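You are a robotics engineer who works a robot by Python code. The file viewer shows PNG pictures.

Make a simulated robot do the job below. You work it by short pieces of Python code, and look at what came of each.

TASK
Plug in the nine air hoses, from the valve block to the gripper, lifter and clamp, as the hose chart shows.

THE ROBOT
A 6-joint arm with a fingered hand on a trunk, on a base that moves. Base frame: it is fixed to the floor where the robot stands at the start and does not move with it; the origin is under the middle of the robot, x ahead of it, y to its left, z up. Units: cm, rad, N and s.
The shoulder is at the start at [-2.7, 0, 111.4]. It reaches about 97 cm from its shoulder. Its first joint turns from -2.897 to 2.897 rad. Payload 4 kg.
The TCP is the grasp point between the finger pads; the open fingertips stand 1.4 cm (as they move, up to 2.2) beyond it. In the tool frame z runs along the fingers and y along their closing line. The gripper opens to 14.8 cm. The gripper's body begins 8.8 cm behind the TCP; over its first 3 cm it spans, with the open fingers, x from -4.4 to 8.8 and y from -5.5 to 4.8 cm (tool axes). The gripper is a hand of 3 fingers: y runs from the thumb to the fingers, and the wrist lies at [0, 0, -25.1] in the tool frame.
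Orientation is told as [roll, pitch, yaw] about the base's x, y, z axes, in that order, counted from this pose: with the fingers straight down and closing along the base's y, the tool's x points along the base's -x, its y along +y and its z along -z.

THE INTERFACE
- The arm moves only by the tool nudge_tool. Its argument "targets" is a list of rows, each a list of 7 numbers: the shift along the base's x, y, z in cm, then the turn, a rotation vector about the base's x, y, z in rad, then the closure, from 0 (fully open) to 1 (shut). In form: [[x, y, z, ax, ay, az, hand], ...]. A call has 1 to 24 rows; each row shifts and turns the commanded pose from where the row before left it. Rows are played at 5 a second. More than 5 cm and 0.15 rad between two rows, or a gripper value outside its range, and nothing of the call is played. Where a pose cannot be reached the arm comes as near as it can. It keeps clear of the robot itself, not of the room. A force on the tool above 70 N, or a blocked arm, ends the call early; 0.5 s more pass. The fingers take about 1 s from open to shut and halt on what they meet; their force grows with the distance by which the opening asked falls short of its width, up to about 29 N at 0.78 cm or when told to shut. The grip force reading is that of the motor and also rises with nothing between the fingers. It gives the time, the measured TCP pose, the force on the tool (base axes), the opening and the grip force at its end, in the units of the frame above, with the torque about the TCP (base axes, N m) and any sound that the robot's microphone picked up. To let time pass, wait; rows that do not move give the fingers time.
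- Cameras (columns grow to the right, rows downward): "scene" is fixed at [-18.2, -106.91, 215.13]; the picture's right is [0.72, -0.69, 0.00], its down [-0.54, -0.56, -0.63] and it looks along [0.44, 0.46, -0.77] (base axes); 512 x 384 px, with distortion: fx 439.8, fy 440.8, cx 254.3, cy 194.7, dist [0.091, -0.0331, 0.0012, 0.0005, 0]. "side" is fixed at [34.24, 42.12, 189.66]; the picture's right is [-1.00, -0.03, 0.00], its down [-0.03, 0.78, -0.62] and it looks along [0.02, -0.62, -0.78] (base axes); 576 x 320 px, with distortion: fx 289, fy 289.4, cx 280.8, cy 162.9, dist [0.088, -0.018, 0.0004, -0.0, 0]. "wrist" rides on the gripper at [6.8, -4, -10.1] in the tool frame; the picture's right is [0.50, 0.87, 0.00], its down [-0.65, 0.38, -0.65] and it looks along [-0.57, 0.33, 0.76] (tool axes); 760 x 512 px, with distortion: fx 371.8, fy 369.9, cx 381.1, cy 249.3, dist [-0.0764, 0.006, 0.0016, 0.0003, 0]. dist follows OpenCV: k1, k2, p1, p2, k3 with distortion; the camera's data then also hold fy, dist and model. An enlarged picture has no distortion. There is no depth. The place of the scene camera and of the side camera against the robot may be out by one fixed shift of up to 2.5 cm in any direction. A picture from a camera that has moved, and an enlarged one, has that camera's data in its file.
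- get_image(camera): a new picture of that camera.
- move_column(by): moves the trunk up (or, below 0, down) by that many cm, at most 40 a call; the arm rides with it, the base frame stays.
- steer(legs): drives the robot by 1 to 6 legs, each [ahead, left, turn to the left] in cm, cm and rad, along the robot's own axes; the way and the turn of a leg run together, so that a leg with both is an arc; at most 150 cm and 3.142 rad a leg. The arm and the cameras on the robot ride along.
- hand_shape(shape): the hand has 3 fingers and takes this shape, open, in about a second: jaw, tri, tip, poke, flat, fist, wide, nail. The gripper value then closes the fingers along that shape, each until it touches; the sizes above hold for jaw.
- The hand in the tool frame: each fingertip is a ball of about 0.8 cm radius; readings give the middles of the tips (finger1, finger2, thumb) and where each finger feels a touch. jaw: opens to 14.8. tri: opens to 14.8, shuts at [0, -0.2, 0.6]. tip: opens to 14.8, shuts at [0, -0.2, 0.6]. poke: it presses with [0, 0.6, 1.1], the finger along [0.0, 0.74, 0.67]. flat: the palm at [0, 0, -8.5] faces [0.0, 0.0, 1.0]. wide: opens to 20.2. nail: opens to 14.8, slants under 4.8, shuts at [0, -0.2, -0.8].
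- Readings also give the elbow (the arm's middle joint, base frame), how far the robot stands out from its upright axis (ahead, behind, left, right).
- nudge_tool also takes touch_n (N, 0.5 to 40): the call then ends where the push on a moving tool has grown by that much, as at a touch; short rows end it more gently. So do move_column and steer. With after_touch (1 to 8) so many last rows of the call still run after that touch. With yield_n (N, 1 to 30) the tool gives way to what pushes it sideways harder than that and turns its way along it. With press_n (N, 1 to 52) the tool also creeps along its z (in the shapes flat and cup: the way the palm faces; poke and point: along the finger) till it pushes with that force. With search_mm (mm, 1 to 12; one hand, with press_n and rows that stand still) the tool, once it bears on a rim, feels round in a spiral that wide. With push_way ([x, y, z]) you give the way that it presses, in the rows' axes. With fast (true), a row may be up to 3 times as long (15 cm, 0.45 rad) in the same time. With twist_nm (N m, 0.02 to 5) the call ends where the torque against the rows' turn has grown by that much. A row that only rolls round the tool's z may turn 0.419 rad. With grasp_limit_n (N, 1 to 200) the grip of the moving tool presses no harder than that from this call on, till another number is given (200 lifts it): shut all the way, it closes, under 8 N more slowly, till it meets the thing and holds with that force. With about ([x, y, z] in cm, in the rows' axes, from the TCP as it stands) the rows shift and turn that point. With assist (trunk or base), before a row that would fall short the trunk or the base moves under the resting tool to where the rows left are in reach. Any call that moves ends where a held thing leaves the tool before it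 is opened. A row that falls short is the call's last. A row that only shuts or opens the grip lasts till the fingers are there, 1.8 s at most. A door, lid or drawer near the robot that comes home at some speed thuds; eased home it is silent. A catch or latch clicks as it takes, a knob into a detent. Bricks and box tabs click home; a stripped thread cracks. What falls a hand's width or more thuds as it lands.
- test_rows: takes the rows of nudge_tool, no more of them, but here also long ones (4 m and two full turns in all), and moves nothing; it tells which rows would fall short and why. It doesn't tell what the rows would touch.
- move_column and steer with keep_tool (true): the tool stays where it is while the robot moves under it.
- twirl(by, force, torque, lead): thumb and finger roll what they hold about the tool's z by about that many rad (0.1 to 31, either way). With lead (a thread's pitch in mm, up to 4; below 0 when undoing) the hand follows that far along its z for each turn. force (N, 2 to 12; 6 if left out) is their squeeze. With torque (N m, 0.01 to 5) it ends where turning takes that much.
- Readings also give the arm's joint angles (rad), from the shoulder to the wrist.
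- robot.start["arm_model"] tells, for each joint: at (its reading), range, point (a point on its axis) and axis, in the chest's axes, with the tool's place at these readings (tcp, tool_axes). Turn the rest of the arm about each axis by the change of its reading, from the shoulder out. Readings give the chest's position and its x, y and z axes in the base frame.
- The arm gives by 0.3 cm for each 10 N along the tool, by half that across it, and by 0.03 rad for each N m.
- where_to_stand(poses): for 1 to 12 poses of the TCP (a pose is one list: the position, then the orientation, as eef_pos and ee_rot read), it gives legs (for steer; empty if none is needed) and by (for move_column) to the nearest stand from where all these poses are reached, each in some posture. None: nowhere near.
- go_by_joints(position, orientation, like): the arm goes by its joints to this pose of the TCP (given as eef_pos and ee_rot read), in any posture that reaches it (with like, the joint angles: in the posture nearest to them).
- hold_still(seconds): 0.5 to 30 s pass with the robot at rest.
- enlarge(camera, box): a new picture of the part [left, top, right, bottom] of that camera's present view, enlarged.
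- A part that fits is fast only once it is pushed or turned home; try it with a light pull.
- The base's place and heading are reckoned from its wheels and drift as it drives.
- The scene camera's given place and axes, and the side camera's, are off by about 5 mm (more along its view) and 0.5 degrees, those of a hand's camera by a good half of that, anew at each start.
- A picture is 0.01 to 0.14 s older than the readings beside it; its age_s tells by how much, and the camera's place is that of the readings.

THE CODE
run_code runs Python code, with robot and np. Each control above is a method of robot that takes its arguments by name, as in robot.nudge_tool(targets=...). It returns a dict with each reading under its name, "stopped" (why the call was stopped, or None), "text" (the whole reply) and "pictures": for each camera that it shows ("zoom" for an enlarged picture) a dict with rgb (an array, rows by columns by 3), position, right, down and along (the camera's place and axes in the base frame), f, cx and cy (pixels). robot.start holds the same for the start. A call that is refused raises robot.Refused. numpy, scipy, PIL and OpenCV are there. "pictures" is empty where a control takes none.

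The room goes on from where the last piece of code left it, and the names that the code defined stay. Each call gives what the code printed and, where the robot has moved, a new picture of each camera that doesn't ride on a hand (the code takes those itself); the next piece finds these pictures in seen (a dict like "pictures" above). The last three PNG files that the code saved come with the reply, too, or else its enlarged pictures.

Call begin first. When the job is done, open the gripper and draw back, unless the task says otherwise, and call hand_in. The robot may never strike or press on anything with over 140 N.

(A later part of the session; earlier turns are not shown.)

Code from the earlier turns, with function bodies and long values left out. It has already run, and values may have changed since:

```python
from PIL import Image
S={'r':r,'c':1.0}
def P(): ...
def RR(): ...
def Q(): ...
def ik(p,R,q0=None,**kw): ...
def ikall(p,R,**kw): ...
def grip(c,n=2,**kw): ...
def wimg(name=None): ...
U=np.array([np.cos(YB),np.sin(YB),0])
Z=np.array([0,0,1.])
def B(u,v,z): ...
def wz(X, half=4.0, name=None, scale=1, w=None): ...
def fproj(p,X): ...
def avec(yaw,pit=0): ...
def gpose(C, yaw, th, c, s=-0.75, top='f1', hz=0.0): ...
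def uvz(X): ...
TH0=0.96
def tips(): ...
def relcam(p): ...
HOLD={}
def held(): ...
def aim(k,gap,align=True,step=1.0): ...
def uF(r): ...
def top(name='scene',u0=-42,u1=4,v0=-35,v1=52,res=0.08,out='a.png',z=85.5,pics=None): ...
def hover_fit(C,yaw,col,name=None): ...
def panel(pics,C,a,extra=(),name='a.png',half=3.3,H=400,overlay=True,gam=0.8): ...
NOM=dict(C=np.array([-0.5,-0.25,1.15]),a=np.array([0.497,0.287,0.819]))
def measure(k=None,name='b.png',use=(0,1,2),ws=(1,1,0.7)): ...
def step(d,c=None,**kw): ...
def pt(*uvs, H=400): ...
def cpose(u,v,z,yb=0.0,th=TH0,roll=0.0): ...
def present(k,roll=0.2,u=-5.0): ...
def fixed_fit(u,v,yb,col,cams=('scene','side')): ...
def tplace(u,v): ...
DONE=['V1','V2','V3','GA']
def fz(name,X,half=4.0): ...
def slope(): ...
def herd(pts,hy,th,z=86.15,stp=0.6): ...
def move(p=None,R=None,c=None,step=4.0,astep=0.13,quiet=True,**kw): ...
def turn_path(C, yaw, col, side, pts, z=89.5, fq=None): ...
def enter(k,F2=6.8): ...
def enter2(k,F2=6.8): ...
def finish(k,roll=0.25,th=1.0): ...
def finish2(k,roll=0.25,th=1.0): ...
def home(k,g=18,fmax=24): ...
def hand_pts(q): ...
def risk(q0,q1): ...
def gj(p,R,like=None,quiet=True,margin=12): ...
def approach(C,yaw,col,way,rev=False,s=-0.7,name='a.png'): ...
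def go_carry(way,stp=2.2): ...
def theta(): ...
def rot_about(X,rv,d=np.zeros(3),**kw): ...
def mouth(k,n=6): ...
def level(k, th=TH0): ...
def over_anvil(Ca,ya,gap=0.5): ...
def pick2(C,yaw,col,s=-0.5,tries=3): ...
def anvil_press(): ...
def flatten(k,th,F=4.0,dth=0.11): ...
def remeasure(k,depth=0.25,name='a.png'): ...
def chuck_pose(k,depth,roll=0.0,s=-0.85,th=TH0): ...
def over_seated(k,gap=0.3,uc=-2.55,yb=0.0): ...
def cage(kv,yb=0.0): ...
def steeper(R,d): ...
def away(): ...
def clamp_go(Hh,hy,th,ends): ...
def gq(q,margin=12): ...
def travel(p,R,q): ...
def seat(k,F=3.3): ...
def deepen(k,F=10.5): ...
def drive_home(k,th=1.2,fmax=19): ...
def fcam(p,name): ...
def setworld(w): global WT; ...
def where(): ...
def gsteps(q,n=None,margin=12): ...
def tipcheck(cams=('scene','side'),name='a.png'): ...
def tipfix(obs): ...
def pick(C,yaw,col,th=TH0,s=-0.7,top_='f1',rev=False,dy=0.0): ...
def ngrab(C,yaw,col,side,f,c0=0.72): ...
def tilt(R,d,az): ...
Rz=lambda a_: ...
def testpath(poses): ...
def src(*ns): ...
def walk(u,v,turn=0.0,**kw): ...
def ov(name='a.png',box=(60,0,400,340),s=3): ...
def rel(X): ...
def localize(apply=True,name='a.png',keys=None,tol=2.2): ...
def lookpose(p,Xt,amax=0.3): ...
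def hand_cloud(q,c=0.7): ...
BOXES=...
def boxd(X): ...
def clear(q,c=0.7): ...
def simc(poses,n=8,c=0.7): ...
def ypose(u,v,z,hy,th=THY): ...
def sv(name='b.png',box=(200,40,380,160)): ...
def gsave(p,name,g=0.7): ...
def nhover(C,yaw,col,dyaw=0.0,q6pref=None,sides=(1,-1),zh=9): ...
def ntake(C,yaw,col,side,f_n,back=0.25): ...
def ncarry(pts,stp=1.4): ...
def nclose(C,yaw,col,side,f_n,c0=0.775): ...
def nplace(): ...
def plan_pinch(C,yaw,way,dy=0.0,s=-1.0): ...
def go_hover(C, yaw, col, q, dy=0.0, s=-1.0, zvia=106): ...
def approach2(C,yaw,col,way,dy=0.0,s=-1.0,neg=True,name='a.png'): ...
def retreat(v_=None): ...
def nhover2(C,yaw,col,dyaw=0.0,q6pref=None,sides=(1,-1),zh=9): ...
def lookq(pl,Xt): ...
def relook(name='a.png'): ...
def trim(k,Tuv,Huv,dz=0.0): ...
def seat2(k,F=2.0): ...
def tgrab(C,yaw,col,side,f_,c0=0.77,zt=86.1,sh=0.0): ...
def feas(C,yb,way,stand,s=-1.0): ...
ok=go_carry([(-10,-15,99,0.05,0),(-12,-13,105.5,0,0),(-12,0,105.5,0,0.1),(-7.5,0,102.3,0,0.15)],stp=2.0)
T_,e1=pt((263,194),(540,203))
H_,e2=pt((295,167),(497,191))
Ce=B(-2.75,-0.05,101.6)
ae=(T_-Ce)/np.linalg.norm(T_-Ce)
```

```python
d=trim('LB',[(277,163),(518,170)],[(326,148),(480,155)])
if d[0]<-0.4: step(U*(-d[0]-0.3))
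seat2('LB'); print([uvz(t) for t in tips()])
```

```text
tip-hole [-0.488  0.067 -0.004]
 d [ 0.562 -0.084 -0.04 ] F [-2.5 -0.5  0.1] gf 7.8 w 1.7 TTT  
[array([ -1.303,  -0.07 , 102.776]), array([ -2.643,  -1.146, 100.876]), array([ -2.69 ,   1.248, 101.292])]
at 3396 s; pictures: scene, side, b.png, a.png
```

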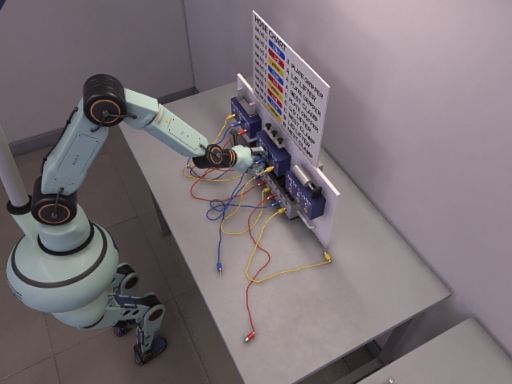

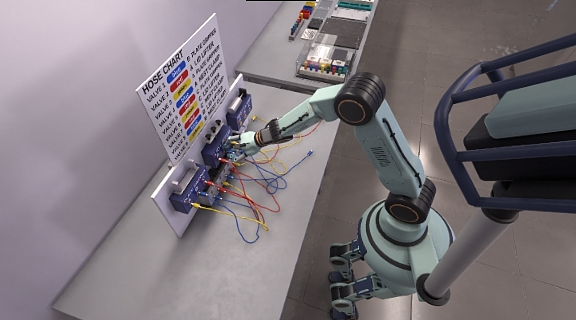

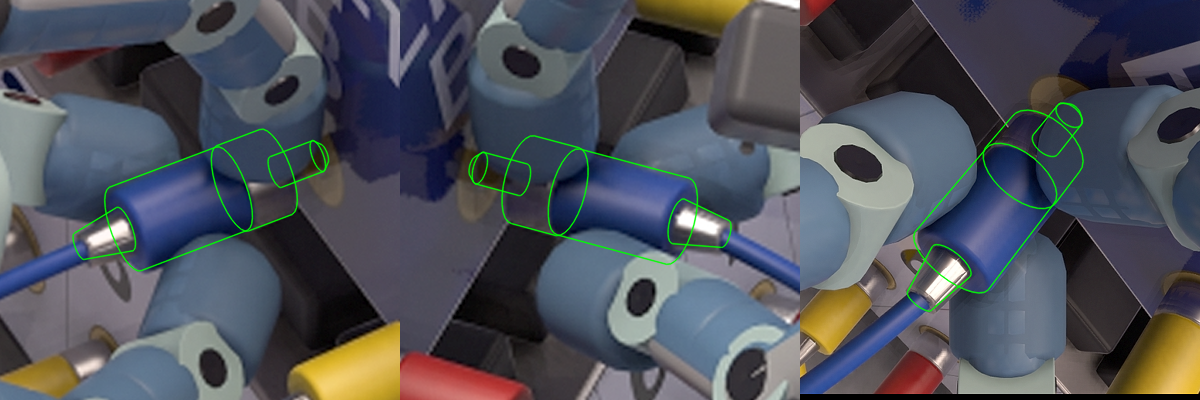

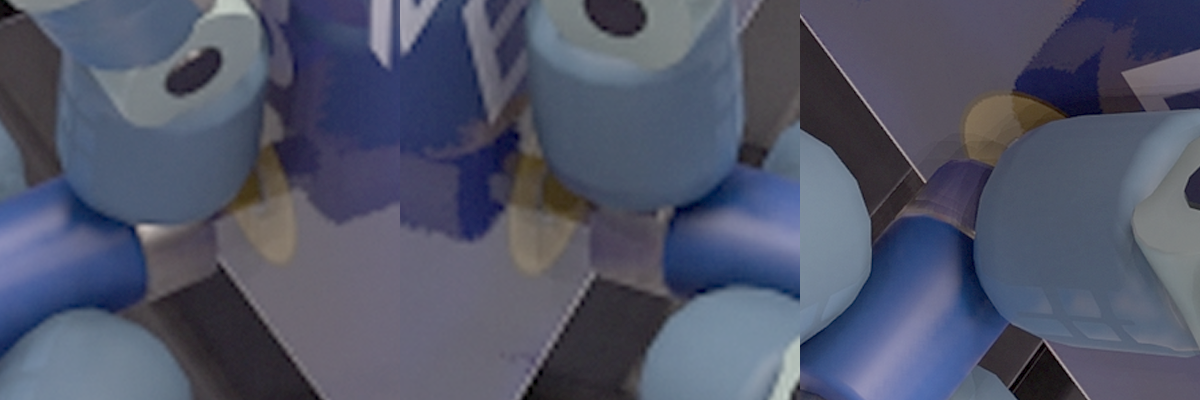

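```python
print(drive_home('LB',th=1.2,fmax=18)); print(DONE)
```

```text
th 1.06 -15 d [ 0.581 -0.151  0.04 ] F [-3.1 -0.7 -0.9] gf 8.3 w 1.67 TTT  
th 1.17 -17 d [ 0.544 -0.13   0.02 ] F [-3.4 -1.  -1.1] gf 8.2 w 1.57 TTT  
 d [ 0.559 -0.147  0.04 ] F [-4.6 -0.7  0.5] gf 12.3 w 1.4 TTT  
 d [ 0.721 -0.133  0.14 ] F [-6.4 -0.5  0.3] gf 15.8 w 1.4 TTT  
 d [ 0.775 -0.139  0.17 ] F [-7.1  0.2 -0.6] gf 16.2 w 1.4 TTT  
 d [ 0.86  -0.261  0.12 ] F [-9.5  0.2  0.7] gf 16.1 w 1.41 TTT  
 d [ 0.883 -0.079  0.07 ] F [-11.5  -0.6   1.2] gf 15.7 w 1.43 TTT  
 d [ 1.091 -0.083  0.17 ] F [-9.6  0.2 -0.8] gf 15.5 w 1.44 TTT  snap
 d [ 1.289 -0.122  0.05 ] F [-10.3   0.1   1.4] gf 16.0 w 1.44 TTT  
 d [ 1.311 -0.127  0.05 ] F [-13.2  -0.1   1.4] gf 16.1 w 1.45 TTT  
pull test d [ 1.181  0.004 -0.04 ] F [ 5.2 -1.2  0.9] gf 16.1 w 1.32 TTT  
 d [ 0.039 -0.103  0.37 ] F [ 0.8  0.2 -0.5] gf 0.1 w 2.58   
 d [-2.486 -0.124  4.28 ] F [-0.2  0.5  0.2] gf 0.1 w 2.81   
True
['V1', 'V2', 'V3', 'V4', 'V5', 'V6', 'LA', 'GA', 'GB', 'GC', 'V7', 'V8', 'V9', 'LC', 'LB']
at 3412 s; pictures: scene, side, c.png
```

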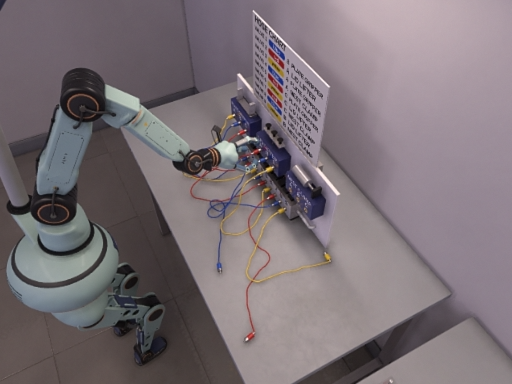

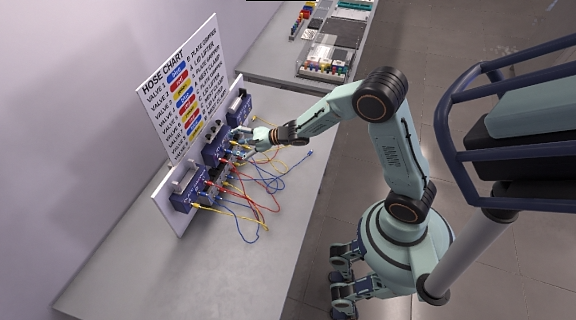

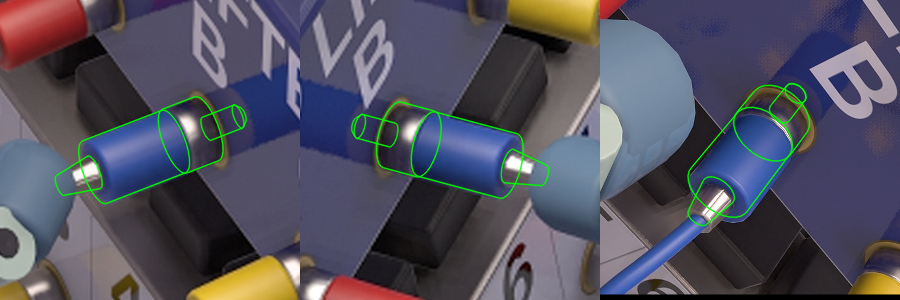

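```python
move(P()+Z*2,step=2); retreat(5)
top('side',-42,12,-62,20,0.08,'a.png')
```

```text
SHORT [-21.305   4.359 113.48 ] [-24.   5. 114.] t: 3414.4 | eef_pos: [40.73, -21.15, 113.48] | ee_rot: [0.425, 0.806, -2.705] | force: [0.8, 0.6, -0.4] | moment: [0.0, 0.01, -0.04] | gripper_width: 5.45 | finger_force: 0.0 | shape: tip | fingertips: [[3.1, 1.75, 0
at 3414 s; pictures: scene, side, a.png
```

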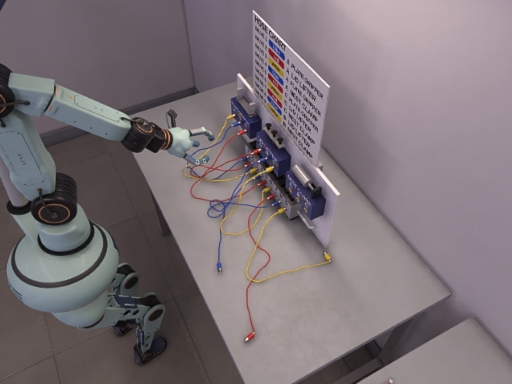

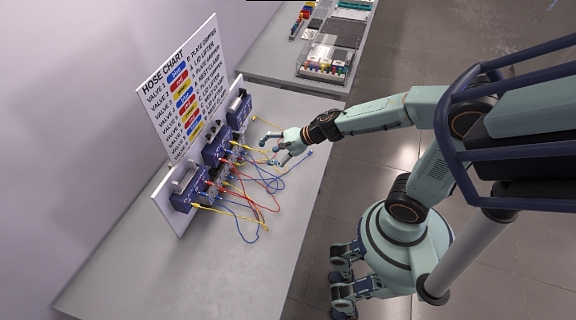

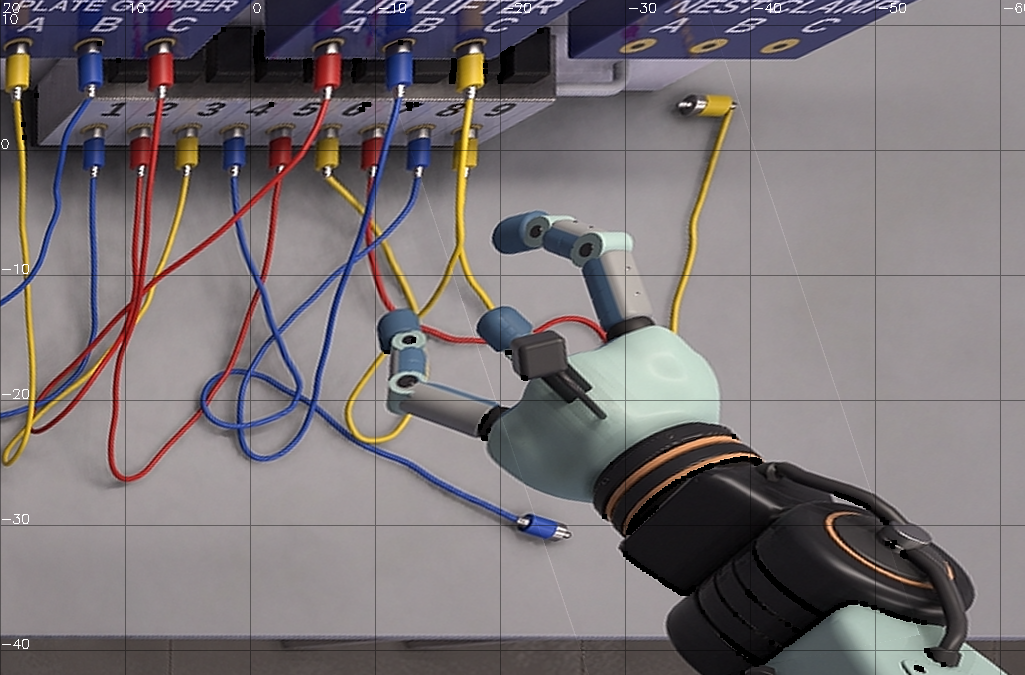

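```python
CY,yY=fixed_fit(3.5,-36.3,1.57,'y')
pics=[fz('scene',CY,7),fz('side',CY,7)]; panel(pics,CY,avec(yY),name='a.png',half=6,overlay=False,H=550)
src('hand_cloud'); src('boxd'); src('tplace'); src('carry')
for stand in [(-65,-40),(-63,-35),(-63,-42)]:
    for yb in (1.37,1.57):
        way=[(2,-39,88,yb,0),(-6,-42,90,1.0,0),(-16,-36,92,0.6,0),(-14,-22,93,0.3,0),(-6,-14.9,92.5,0.15,0),(-5,-21,101.5,0,0.22)]
        print(stand,yb,feas(CY,yb,way,stand)[:2])
```

```text
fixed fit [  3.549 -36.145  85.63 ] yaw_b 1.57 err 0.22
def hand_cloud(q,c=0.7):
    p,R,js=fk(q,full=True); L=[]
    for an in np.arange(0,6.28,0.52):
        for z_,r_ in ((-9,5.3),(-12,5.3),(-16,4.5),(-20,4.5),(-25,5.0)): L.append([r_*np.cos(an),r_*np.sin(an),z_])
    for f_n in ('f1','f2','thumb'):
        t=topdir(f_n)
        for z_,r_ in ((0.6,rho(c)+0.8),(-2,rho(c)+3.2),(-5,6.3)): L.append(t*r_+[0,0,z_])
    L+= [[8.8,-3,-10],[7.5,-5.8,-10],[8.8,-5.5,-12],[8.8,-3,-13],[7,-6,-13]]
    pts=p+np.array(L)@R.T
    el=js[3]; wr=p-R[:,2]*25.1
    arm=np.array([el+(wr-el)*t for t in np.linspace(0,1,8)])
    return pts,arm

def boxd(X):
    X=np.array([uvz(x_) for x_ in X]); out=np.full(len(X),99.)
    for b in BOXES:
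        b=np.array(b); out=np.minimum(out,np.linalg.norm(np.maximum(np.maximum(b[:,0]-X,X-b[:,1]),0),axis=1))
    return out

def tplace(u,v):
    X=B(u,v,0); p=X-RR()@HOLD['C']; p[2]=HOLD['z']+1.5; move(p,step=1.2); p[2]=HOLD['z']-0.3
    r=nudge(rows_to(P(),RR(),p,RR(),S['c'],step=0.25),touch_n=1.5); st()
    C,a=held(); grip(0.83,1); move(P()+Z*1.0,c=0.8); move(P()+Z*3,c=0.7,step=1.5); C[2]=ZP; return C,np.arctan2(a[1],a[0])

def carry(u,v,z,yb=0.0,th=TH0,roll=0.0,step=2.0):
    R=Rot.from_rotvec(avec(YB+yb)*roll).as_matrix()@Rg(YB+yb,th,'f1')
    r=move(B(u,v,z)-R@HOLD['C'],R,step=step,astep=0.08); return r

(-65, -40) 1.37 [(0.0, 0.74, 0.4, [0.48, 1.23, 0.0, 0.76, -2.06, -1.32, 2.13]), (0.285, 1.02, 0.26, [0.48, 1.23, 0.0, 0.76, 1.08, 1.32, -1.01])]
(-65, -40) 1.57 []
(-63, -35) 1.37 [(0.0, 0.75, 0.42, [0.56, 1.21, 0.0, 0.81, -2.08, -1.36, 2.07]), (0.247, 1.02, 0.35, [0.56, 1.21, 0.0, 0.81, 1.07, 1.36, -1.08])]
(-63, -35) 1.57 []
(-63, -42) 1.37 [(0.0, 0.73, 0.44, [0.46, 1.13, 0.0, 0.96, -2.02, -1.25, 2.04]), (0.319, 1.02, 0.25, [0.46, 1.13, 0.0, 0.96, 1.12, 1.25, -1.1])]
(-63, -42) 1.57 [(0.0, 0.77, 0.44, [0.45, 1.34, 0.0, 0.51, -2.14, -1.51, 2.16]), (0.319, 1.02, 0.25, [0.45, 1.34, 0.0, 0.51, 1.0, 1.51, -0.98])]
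at 3414 s; pictures: a.png
```

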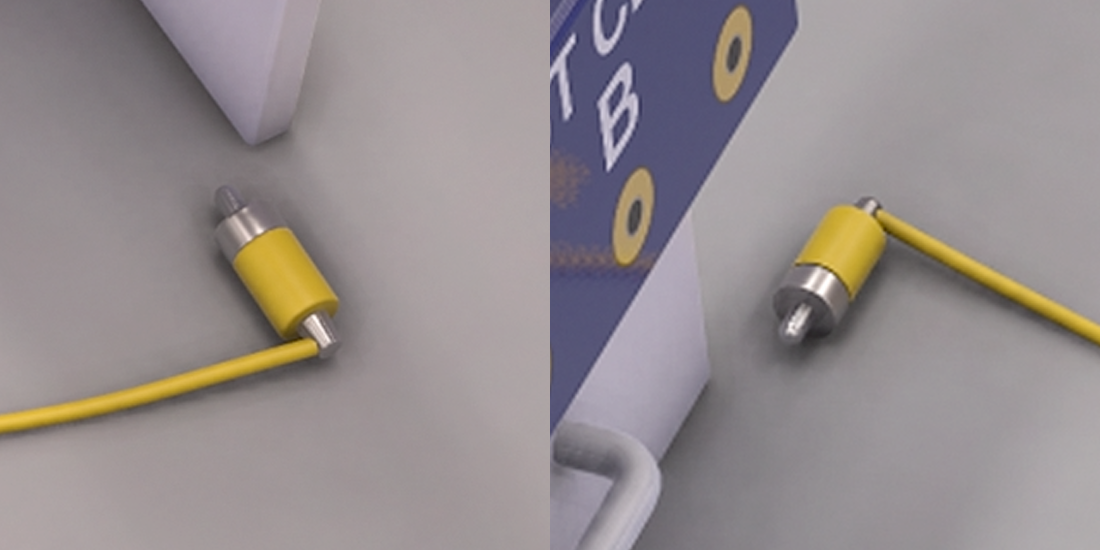

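```python
walk(-66,-20); walk(-64,-42)
pl=B(-19,-30,111); Rl,ql=lookq(pl,B(0,-20,97)); travel(pl,Rl,ql); grip(0.15,1); localize(name='c.png')
print(BOXES)
```

```text
None None
robot u -66.3 v -21.3 heading_b 0.261 [45.3, 28.5, 36.0, 26.0]
None None
robot u -64.3 v -41.2 heading_b 0.268 [45.4, 28.5, 36.1, 26.0]
SHORT [-20.228 -43.979 113.51 ] [-24.    -43.815 114.   ] t: 3420.8 | eef_pos: [28.94, -68.04, 113.51] | ee_rot: [0.42, 0.799, -2.703] | force: [-0.9, 0.4, -0.1] | moment: [-0.04, 0.04, 0.03] | gripper_width: 5.45 | finger_force: 0.1 | shape: tip | fingertips: [[3.1, 1.75, 
['NA', 'NC'] shift uv [-0.29 -0.15] turn -0.0001 dz 0.03 rms 0.008 cm
robot u -64.0 v -41.1 heading_b 0.268 [54.6, 28.5, 36.0, 26.0]
[((5, 6.2), (-33, 33), (85, 108)), ((0, 5), (-29, 29), (99, 112)), ((5, 8.2), (-22, 22), (85, 150)), ((0, 5), (-19, 19), (85, 95.5)), ((31, 60), (-200, 200), (0, 300))]
at 3429 s; pictures: scene, side, c.png
```

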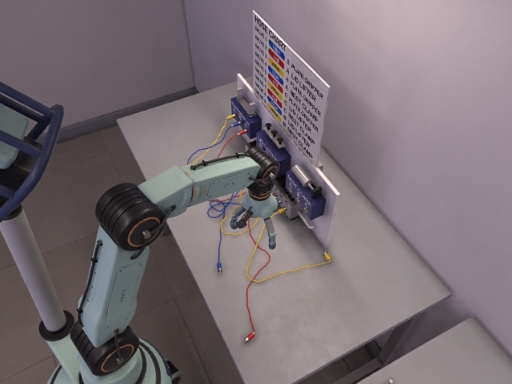

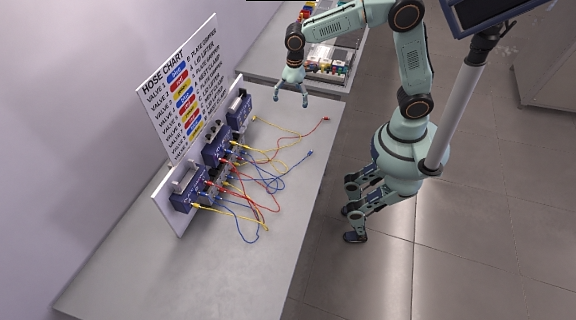

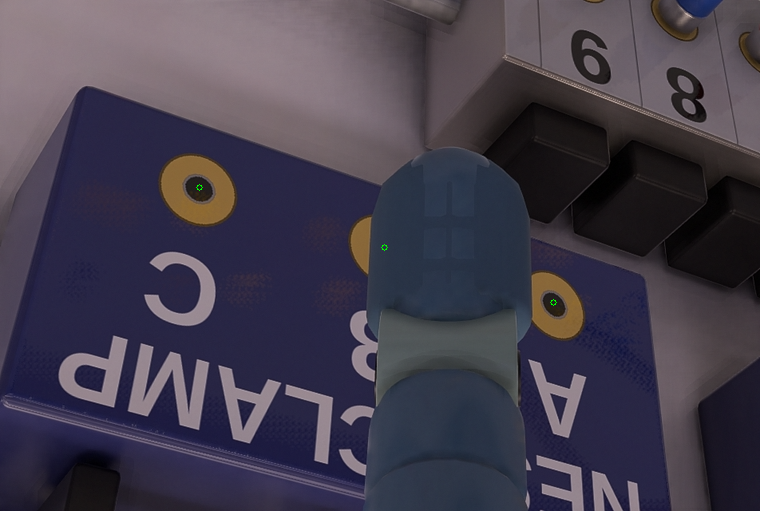

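```python
CY,yY=fixed_fit(3.5,-36.2,1.57,'y')
dyY=-0.2; ya=yY+dyY
way=[(1.5,-38,89,1.37,0),(-5,-37,92,0.9,0),(-8.5,-28,93,0.4,0),(-8,-18,93,0.15,0),(-6,-14.9,92.5,0.15,0)]
p_,R_=gpose(CY,ya,TH0,0.84,s=-0.8); HOLD['C']=R_.T@(CY-p_)
qs=[q for q in ikall(p_,R_) if q[5]<0]; print(qs); qY=qs[0]
ph=p_+Z*9-avec(ya)*5-U*6; qh,e=ik(ph,R_,qY); print(qh,e)
grip(0.6,1); travel(ph,R_,qh)
print(simc([(p_+Z*4.5-avec(ya)*3,R_),(p_+Z*2.4-avec(ya)*1.5,R_),(p_,R_)]+[cpose(*a_[:4],roll=a_[4]) for a_ in way],n=5,c=0.68))
```

```text
fixed fit [  3.564 -36.155  85.63 ] yaw_b 1.55 err 0.22
[array([ 0.486,  1.15 ,  0.   ,  0.931, -2.023, -1.258,  2.054])]
[ 0.599  0.841  0.     1.322 -2.048 -1.307  1.933] 4.252931108796648e-13
two-step risk 18.3
[ 0.54  1.07  0.    0.96 -2.05 -1.32  2.08] err 0.000 dq 0.08 clear [ 4.5 22.2]
[ 0.51  1.11  0.    0.95 -2.04 -1.29  2.06] err 0.000 dq 0.01 clear [ 3.  20.7]
[ 0.49  1.15  0.    0.93 -2.02 -1.26  2.05] err 0.000 dq 0.01 clear [ 1.6 19.2]
[ 0.52  1.05  0.    1.05 -2.04 -1.29  2.02] err 0.000 dq 0.03 clear [ 2.1 19.7]
[ 0.51  0.65  0.    1.84 -1.53 -0.9   1.71] err 0.000 dq 0.21 clear [ 5.1 22. ]
[ 0.12  0.46  0.    2.23 -0.36 -0.66  1.2 ] err 0.000 dq 0.28 clear [ 6.1 23.2]
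[-0.24  0.51  0.    2.1   0.55 -0.61  0.76] err 0.000 dq 0.19 clear [ 6.2 23.2]
[-0.28  0.57  0.    1.98  0.65 -0.58  0.68] err 0.000 dq 0.02 clear [ 4.1 21.6]
False
at 3444 s; pictures: scene, side, 4142_zoom.png, 4143_zoom.png
```

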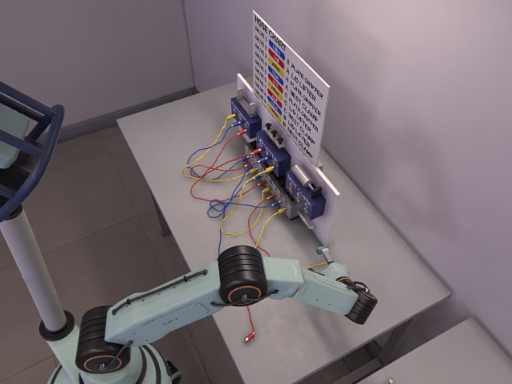

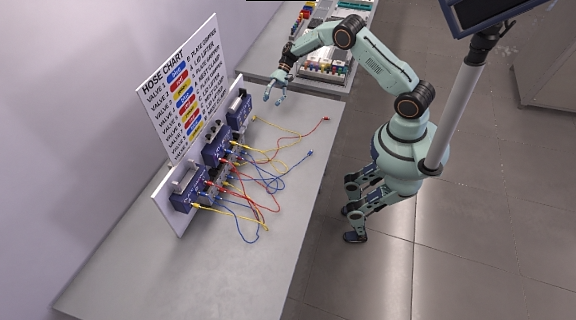

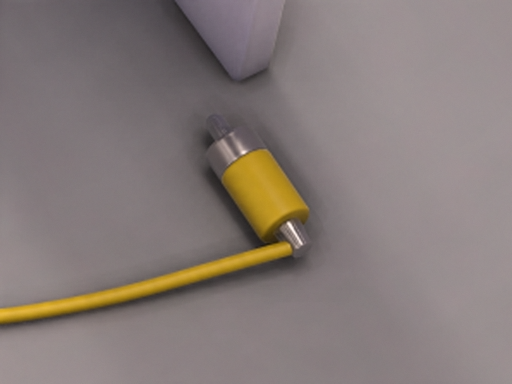

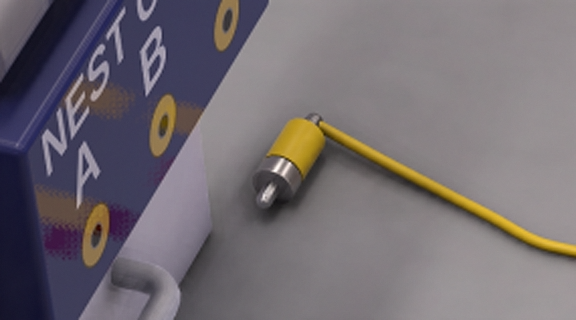

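```python
r=move(p_+Z*4.5-avec(ya)*3,R_,c=0.62,step=1.5,touch_n=6); print(r['stopped'])
Cn,yn,e=hover_fit(CY,yY,'y','a.png'); wimg('b.png') if False else None
pz=relcam(wz(Cn,7)); Image.fromarray(np.asarray(pz['rgb']).astype(np.uint8)).save('b.png'); print([uvz(t) for t in tips()])
print(fproj(pz,np.array([B(5,-33,84.9),B(6.2,-33,84.9)])))
```

```text
None
plug uvz [  3.591 -36.143  85.63 ] yaw_b 1.54 err 0.037
[array([  3.196, -37.17 ,  93.965]), array([  5.441, -40.808,  89.529]), array([ -0.602, -39.577,  89.561])]
[[444.694 215.582]
 [466.684 238.361]]
at 3448 s; pictures: scene, side, a.png, b.png
```

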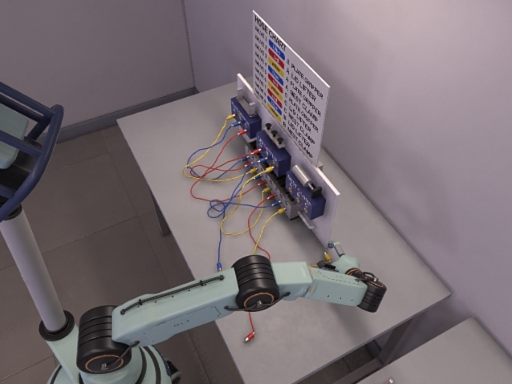

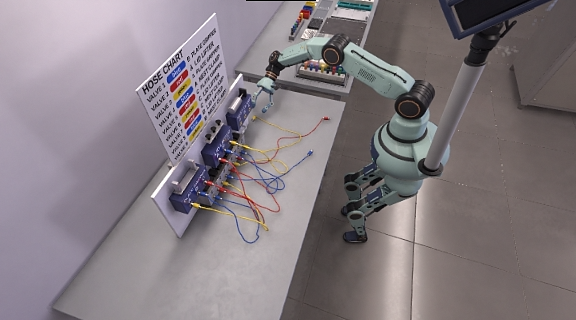

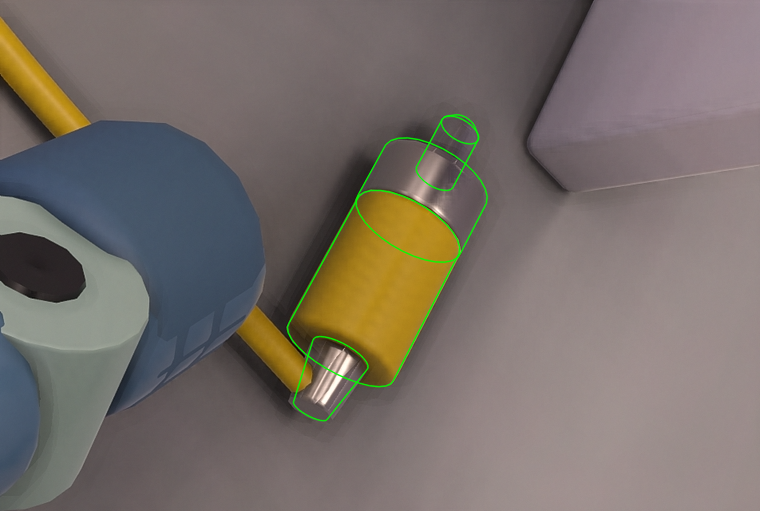

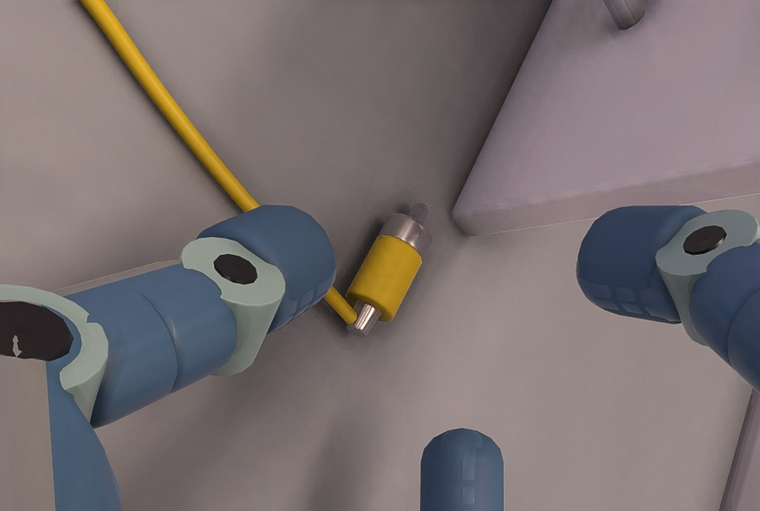

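```python
s_=-0.8
res_=pick(Cn,yn,'y',s=s_,dy=-0.18); r=S['r']; print(res_ is not None, r['finger_force'], slope())
if res_ is not None:
    HOLD.update(C=NOM['C']-NOM['a']*(s_+0.7),a=NOM['a'].copy())
    measure(None,'b.png',use=(0,1,2))
```

```text
plug uvz [  3.582 -36.227  85.63 ] yaw_b 1.55 err 0.044
touch at tips z [88.559 85.946 85.97 ] None
pos=[53.34, -67.7, 86.75] F=[-0.66, -0.03, 4.9] w=1.56 gf=4.3 tips=[[0.71, 0.39, 0.3], [-1.16, 0.95, 0.59], [-0.13, -1.36, 0.51]] touch=[None, [-1.09, 0.33, 0.53], [-0.37, -1.29, 1.06]]
[87.243 85.97  85.815]
pos=[53.47, -67.56, 88.65] F=[-0.16, -0.51, -0.28] w=1.51 gf=2.5 tips=[[0.85, 0.49, 0.43], [-1.07, 0.9, 0.61], [-0.01, -1.58, 0.63]] touch=[None, [-0.99, 0.34, 0.53], [-0.25, -1.12, 0.74]]
True 2.5 9
hand [-0.395 -0.543  1.243] [ 0.484 -0.014  0.875] yaw_b 1.632 pitch -0.164 err [0.156, 0.035, 0.203] tip-port None
at 3460 s; pictures: scene, side, a.png, b.png
```

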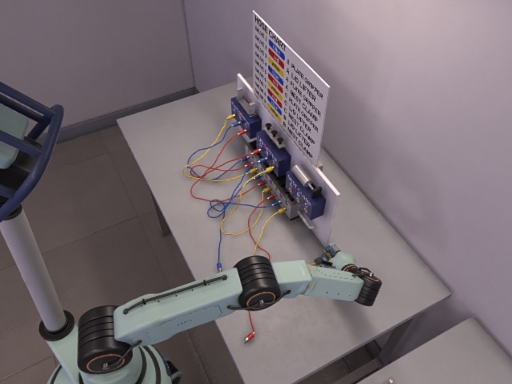

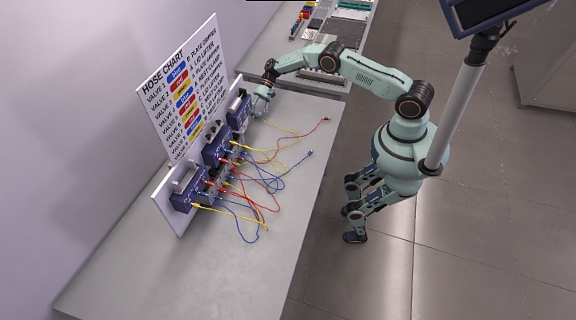

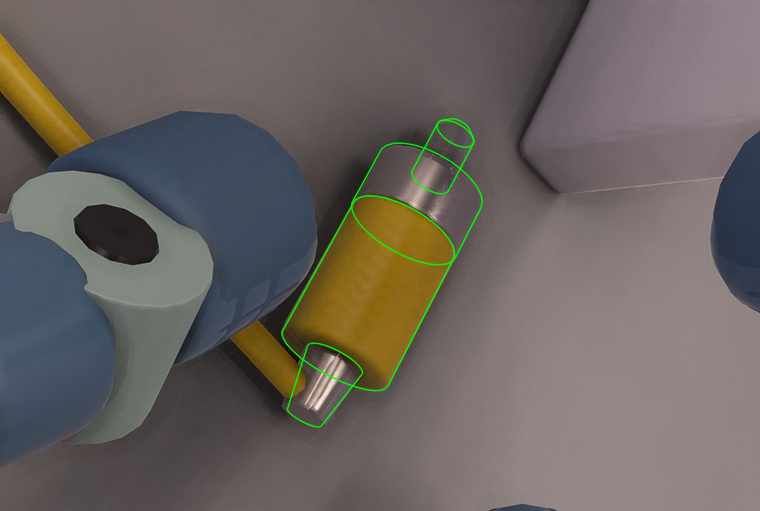

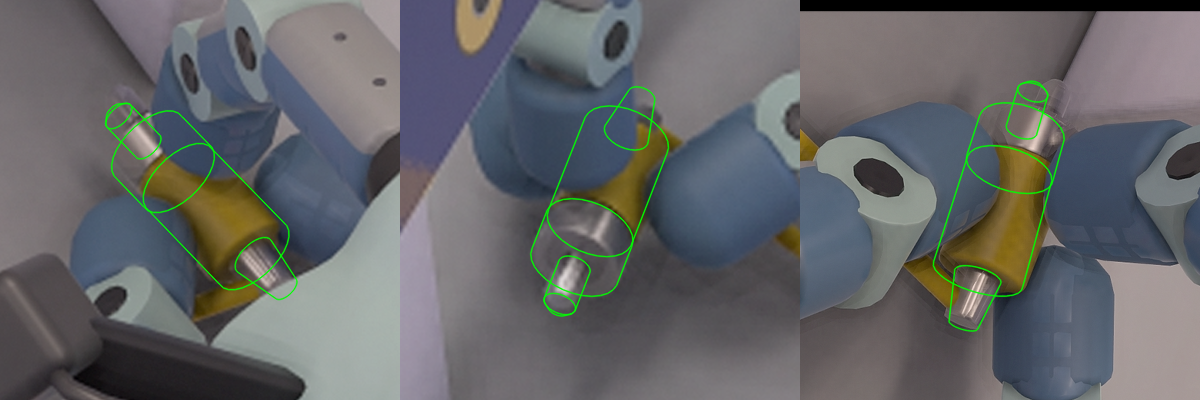

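```python
C_,a_=held(); print(uvz(C_))
wy=[(2.0,-39,87.6,1.37,0),(3.0,-39.5,87.6,0.85,0),(3.6,-40.5,87.6,0.3,0),(3.8,-41.3,87.4,-0.3,0)]
print(simc([cpose(*a_[:4],roll=a_[4]) for a_ in wy],n=5,c=0.85))
ok=go_carry(wy,stp=1.0)
if ok:
    Cn,yn=tplace(3.8,-41.3); Cn,yn,e=hover_fit(Cn,yn,'y','a.png'); top('scene',-35,12,-60,-10,0.06,'b.png')
```

```text
[  3.445 -36.145  87.435]
[ 0.53  1.11  0.    0.95 -2.05 -1.31  2.04] err 0.000 dq 0.01 clear [ 2.8 19.7]
[ 0.5   0.87  0.    1.5  -1.58 -0.87  1.87] err 0.000 dq 0.14 clear [ 5.3 22.1]
[ 0.36  0.74  0.    1.8  -0.68 -0.58  1.45] err 0.000 dq 0.22 clear [ 6. 19.]
[ 0.13  0.74  0.    1.79  0.69 -0.55  0.71] err 0.000 dq 0.28 clear [ 1.8 12.2]
False
[-0.5  0.8 -0.4] 2.8 6 | [-0.8  0.1 -0.8] 2.4 10 | [ 0.7  0.8 -0.3] 2.5 8 | [ 0.9  1.1 -0.4] 2.6 8 | 
pos=[51.66, -71.85, 86.89] F=[-0.1, 0.1, 0.2] w=1.46 gf=2.8 tips=[[0.85, 0.49, 0.43], [-1.09, 0.9, 0.52], [-0.01, -1.58, 0.63]] touch=[None, [-0.97, 0.34, 0.43], [-0.3, -1.09, 0.81]] STOP stopped in row 7: the force on the tool changed by as much as was aske
plug uvz [  3.884 -41.598  85.63 ] yaw_b -0.08 err 0.121
at 3473 s; pictures: scene, side, a.png, b.png
```

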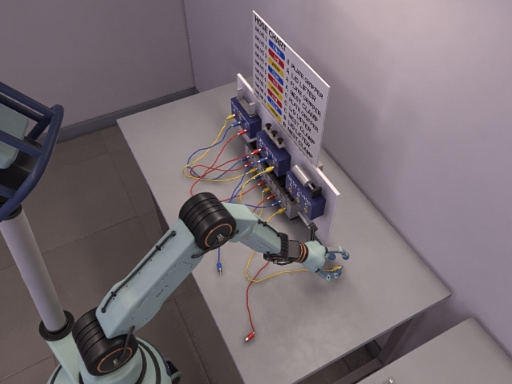

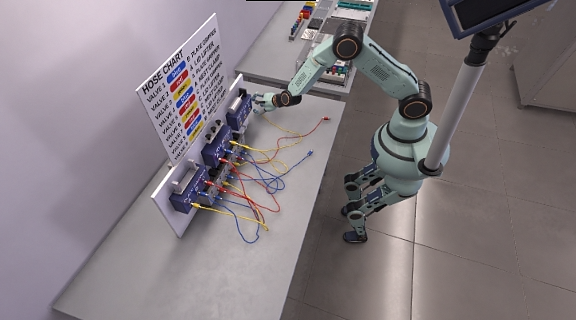

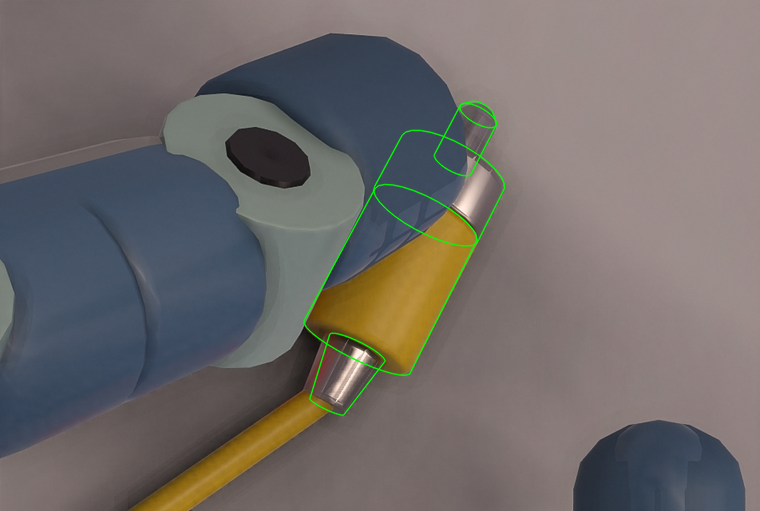

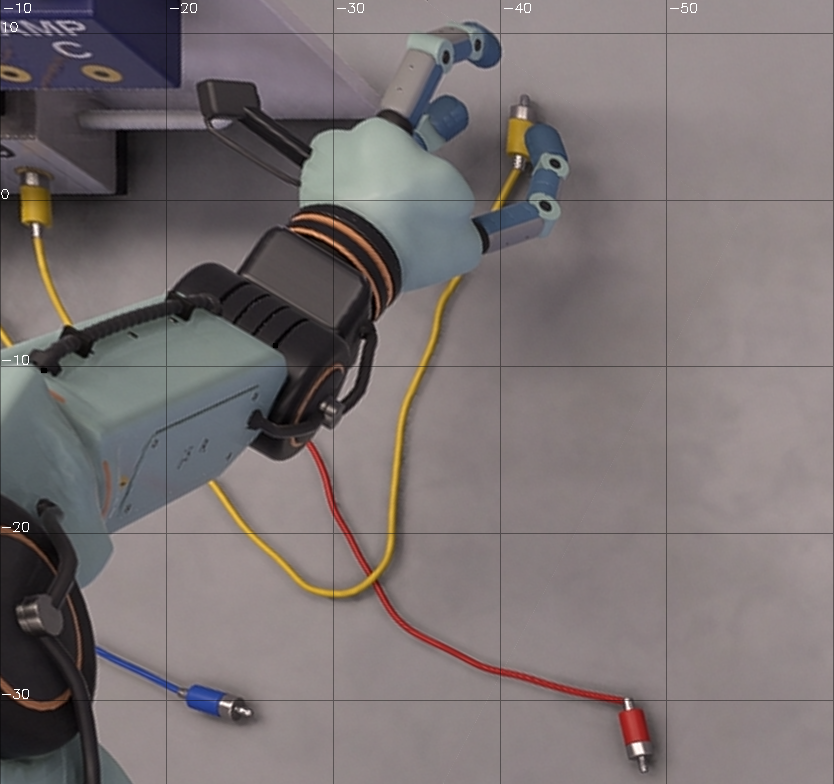

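```python
print(clear(Q(),0.7), S['r']['force'])
p_,R_=gpose(Cn,yn,TH0,0.74)
way=[(1.5,-42,88.5,0.0,0),(-5,-40,91,0.25,0),(-8.5,-30,93,0.3,0),(-8,-18,93,0.15,0),(-6,-14.9,92.5,0.15,0)]
HOLD.update(C=NOM['C']-NOM['a']*(-1.0+0.7),a=NOM['a'].copy())
okc=simc([(p_+Z*2.4-avec(yn)*1.5,R_),(p_,R_)]+[cpose(*a_[:4],roll=a_[4]) for a_ in way],n=5,c=0.7); print(okc)
if clear(Q(),0.7)[0]>0.5:
    ok=pick2(Cn,yn,'y',s=-1.0); print(ok)
    if ok: measure(None,'b.png')
```

```text
(1.8, 12.1) [-0.2, 0.6, 0.2]
[ 0.22  0.69  0.    1.88  0.17 -0.54  1.  ] err 0.000 dq 0.11 clear [ 2.4 12.9]
[ 0.22  0.77  0.    1.81  0.16 -0.54  1.  ] err 0.000 dq 0.02 clear [ 4.2 14.8]
[ 0.26  0.67  0.    1.94 -0.04 -0.57  1.11] err 0.000 dq 0.04 clear [ 4.7 15.5]
[ 0.35  0.54  0.    2.15 -0.48 -0.69  1.28] err 0.000 dq 0.10 clear [ 8.2 19.8]
[ 0.12  0.45  0.    2.25 -0.22 -0.67  1.15] err 0.000 dq 0.06 clear [ 7.1 24.3]
[-0.24  0.51  0.    2.1   0.55 -0.61  0.76] err 0.000 dq 0.16 clear [ 6.4 23.7]
[-0.28  0.57  0.    1.98  0.66 -0.58  0.67] err 0.000 dq 0.02 clear [ 4.4 21.7]
True
plug uvz [  3.904 -41.492  85.63 ] yaw_b -0.09 err 0.043
touch at tips z [88.655 85.959 85.959] [None, None, [-0.57, -2.31, 1.46]]
pos=[51.62, -71.59, 86.86] F=[-0.78, 1.2, 4.98] w=1.82 gf=3.9 tips=[[0.95, 0.47, 0.35], [-1.31, 0.88, 0.53], [-0.04, -1.35, 0.47]] touch=[None, [-1.14, 0.33, 0.59], [-0.43, -1.22, 0.94]]
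[87.531 85.985 86.011]
pos=[51.52, -71.78, 88.38] F=[0.02, -0.11, -0.29] w=1.92 gf=2.7 tips=[[1.15, 0.58, 0.36], [-1.38, 0.85, 0.44], [0.04, -1.66, 0.51]] touch=[None, [-1.16, 0.15, 0.57], [-0.28, -1.1, 0.51]]
slope 8
True
hand [-0.21  -0.152  1.417] [0.491 0.313 0.813] yaw_b -0.119 pitch 0.013 err [0.066, 0.015, 0.039] tip-port None
at 3485 s; pictures: scene, side, a.png, b.png
```

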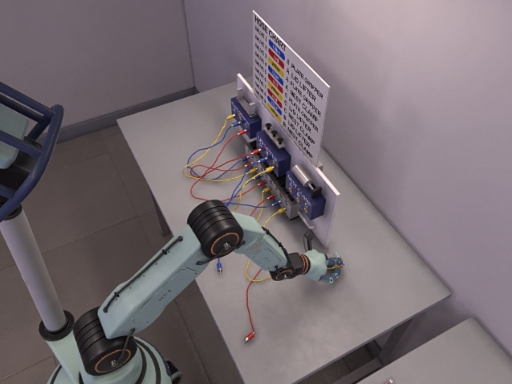

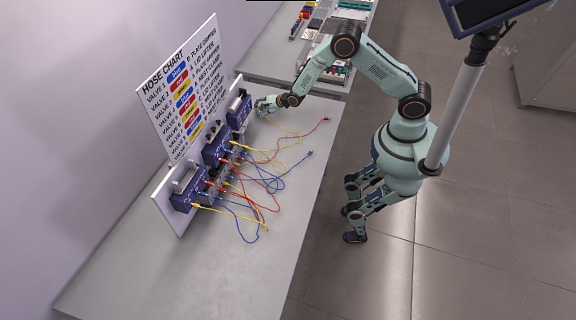

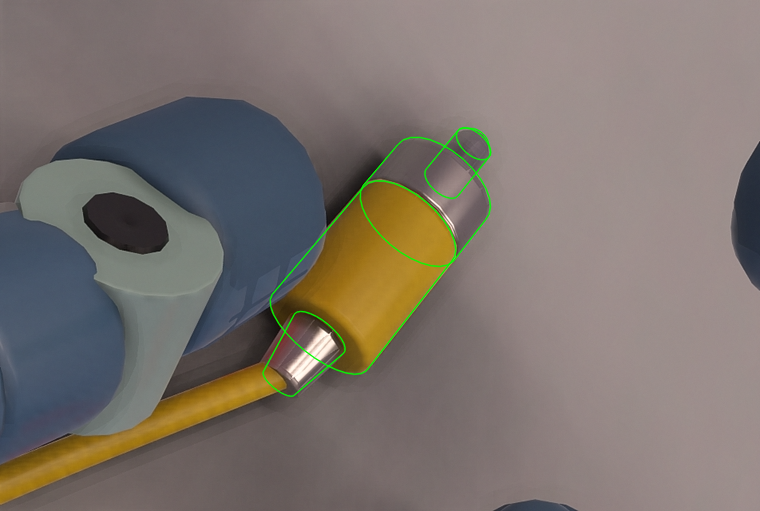

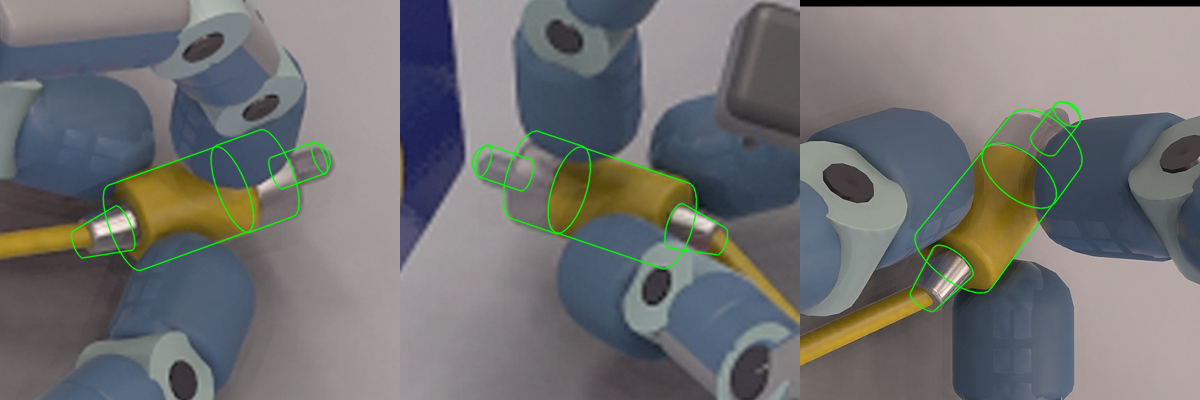

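```python
way=[(2.0,-42,89.5,0.0,0),(-4,-40,92.5,0.25,0),(-7.5,-30,93.5,0.3,0),(-7.5,-18,93,0.15,0),(-6,-14.9,92.5,0.15,0)]
okc=simc([cpose(*a_[:4],roll=a_[4]) for a_ in way],n=5,c=0.85)
ok=okc and go_carry(way,stp=1.4)
if ok: ok=cage('V9',0.15); print(ok)
ov('a.png')
```

```text
[ 0.27  0.65  0.    1.93 -0.04 -0.54  1.11] err 0.000 dq 0.05 clear [ 4.7 15.6]
[ 0.35  0.52  0.    2.12 -0.51 -0.64  1.32] err 0.000 dq 0.10 clear [ 7.9 19.4]
[ 0.12  0.45  0.    2.22 -0.24 -0.64  1.16] err 0.000 dq 0.06 clear [ 7.1 23.5]
[-0.24  0.52  0.    2.09  0.55 -0.61  0.76] err 0.000 dq 0.16 clear [ 6.5 23. ]
[-0.28  0.57  0.    1.98  0.65 -0.58  0.68] err 0.000 dq 0.02 clear [ 5.  21.8]
[-0.5 -0.8 -0.2] 2.8 9 | [ 0.7  0.4 -0.4] 3.3 12 | [0.5 0.4 0.4] 3.0 8 | [ 0.2 -0.  -0.5] 3.0 4 | [0.1 0.9 0.2] 2.9 10 | 
hand [-0.346 -0.156  1.642] [0.398 0.227 0.889] yaw_b 0.152 pitch -0.133 err [0.229, 0.15, 0.161] tip-port None
off [0.43 0.11 0.06] dyaw -0.00 slope 9
 d [-0.105  0.116 -1.15 ] F [-0.9 -0.5  4.4] gf 2.6 w 1.88 TTT  
[89.894 89.973] 4
 d [ 0.05   0.045 -1.31 ] F [-1.2  0.   3.7] gf 1.4 w 1.77 TTT  
   side tips z [89.74 89.81] slope -9
 d [ 0.009  0.117 -1.41 ] F [-0.9  0.4  4. ] gf 1.2 w 1.83 TTT  
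   side tips z [89.64 89.71] slope -3
 d [ 0.037  0.093 -1.17 ] F [0.4 0.1 1.1] gf 5.7 w 1.81 TTT  
-15
pos=[48.17, -42.88, 94.86] F=[-0.15, 0.3, -0.19] w=1.84 gf=5.6 tips=[[1.08, 0.64, 0.38], [-1.36, 0.68, 0.47], [-0.02, -1.48, 0.48]] touch=[[0.67, 0.32, 0.84], [-0.98, 0.3, 0.41], [-0.3, -1.04, 0.34]]
-11
hand [0.153 0.106 1.213] [0.528 0.321 0.787] yaw_b 0.137 pitch 0.053 err [0.034, 0.009, 0.093] tip-port None
True
at 3507 s; pictures: scene, side, b.png, c.png, a.png
```

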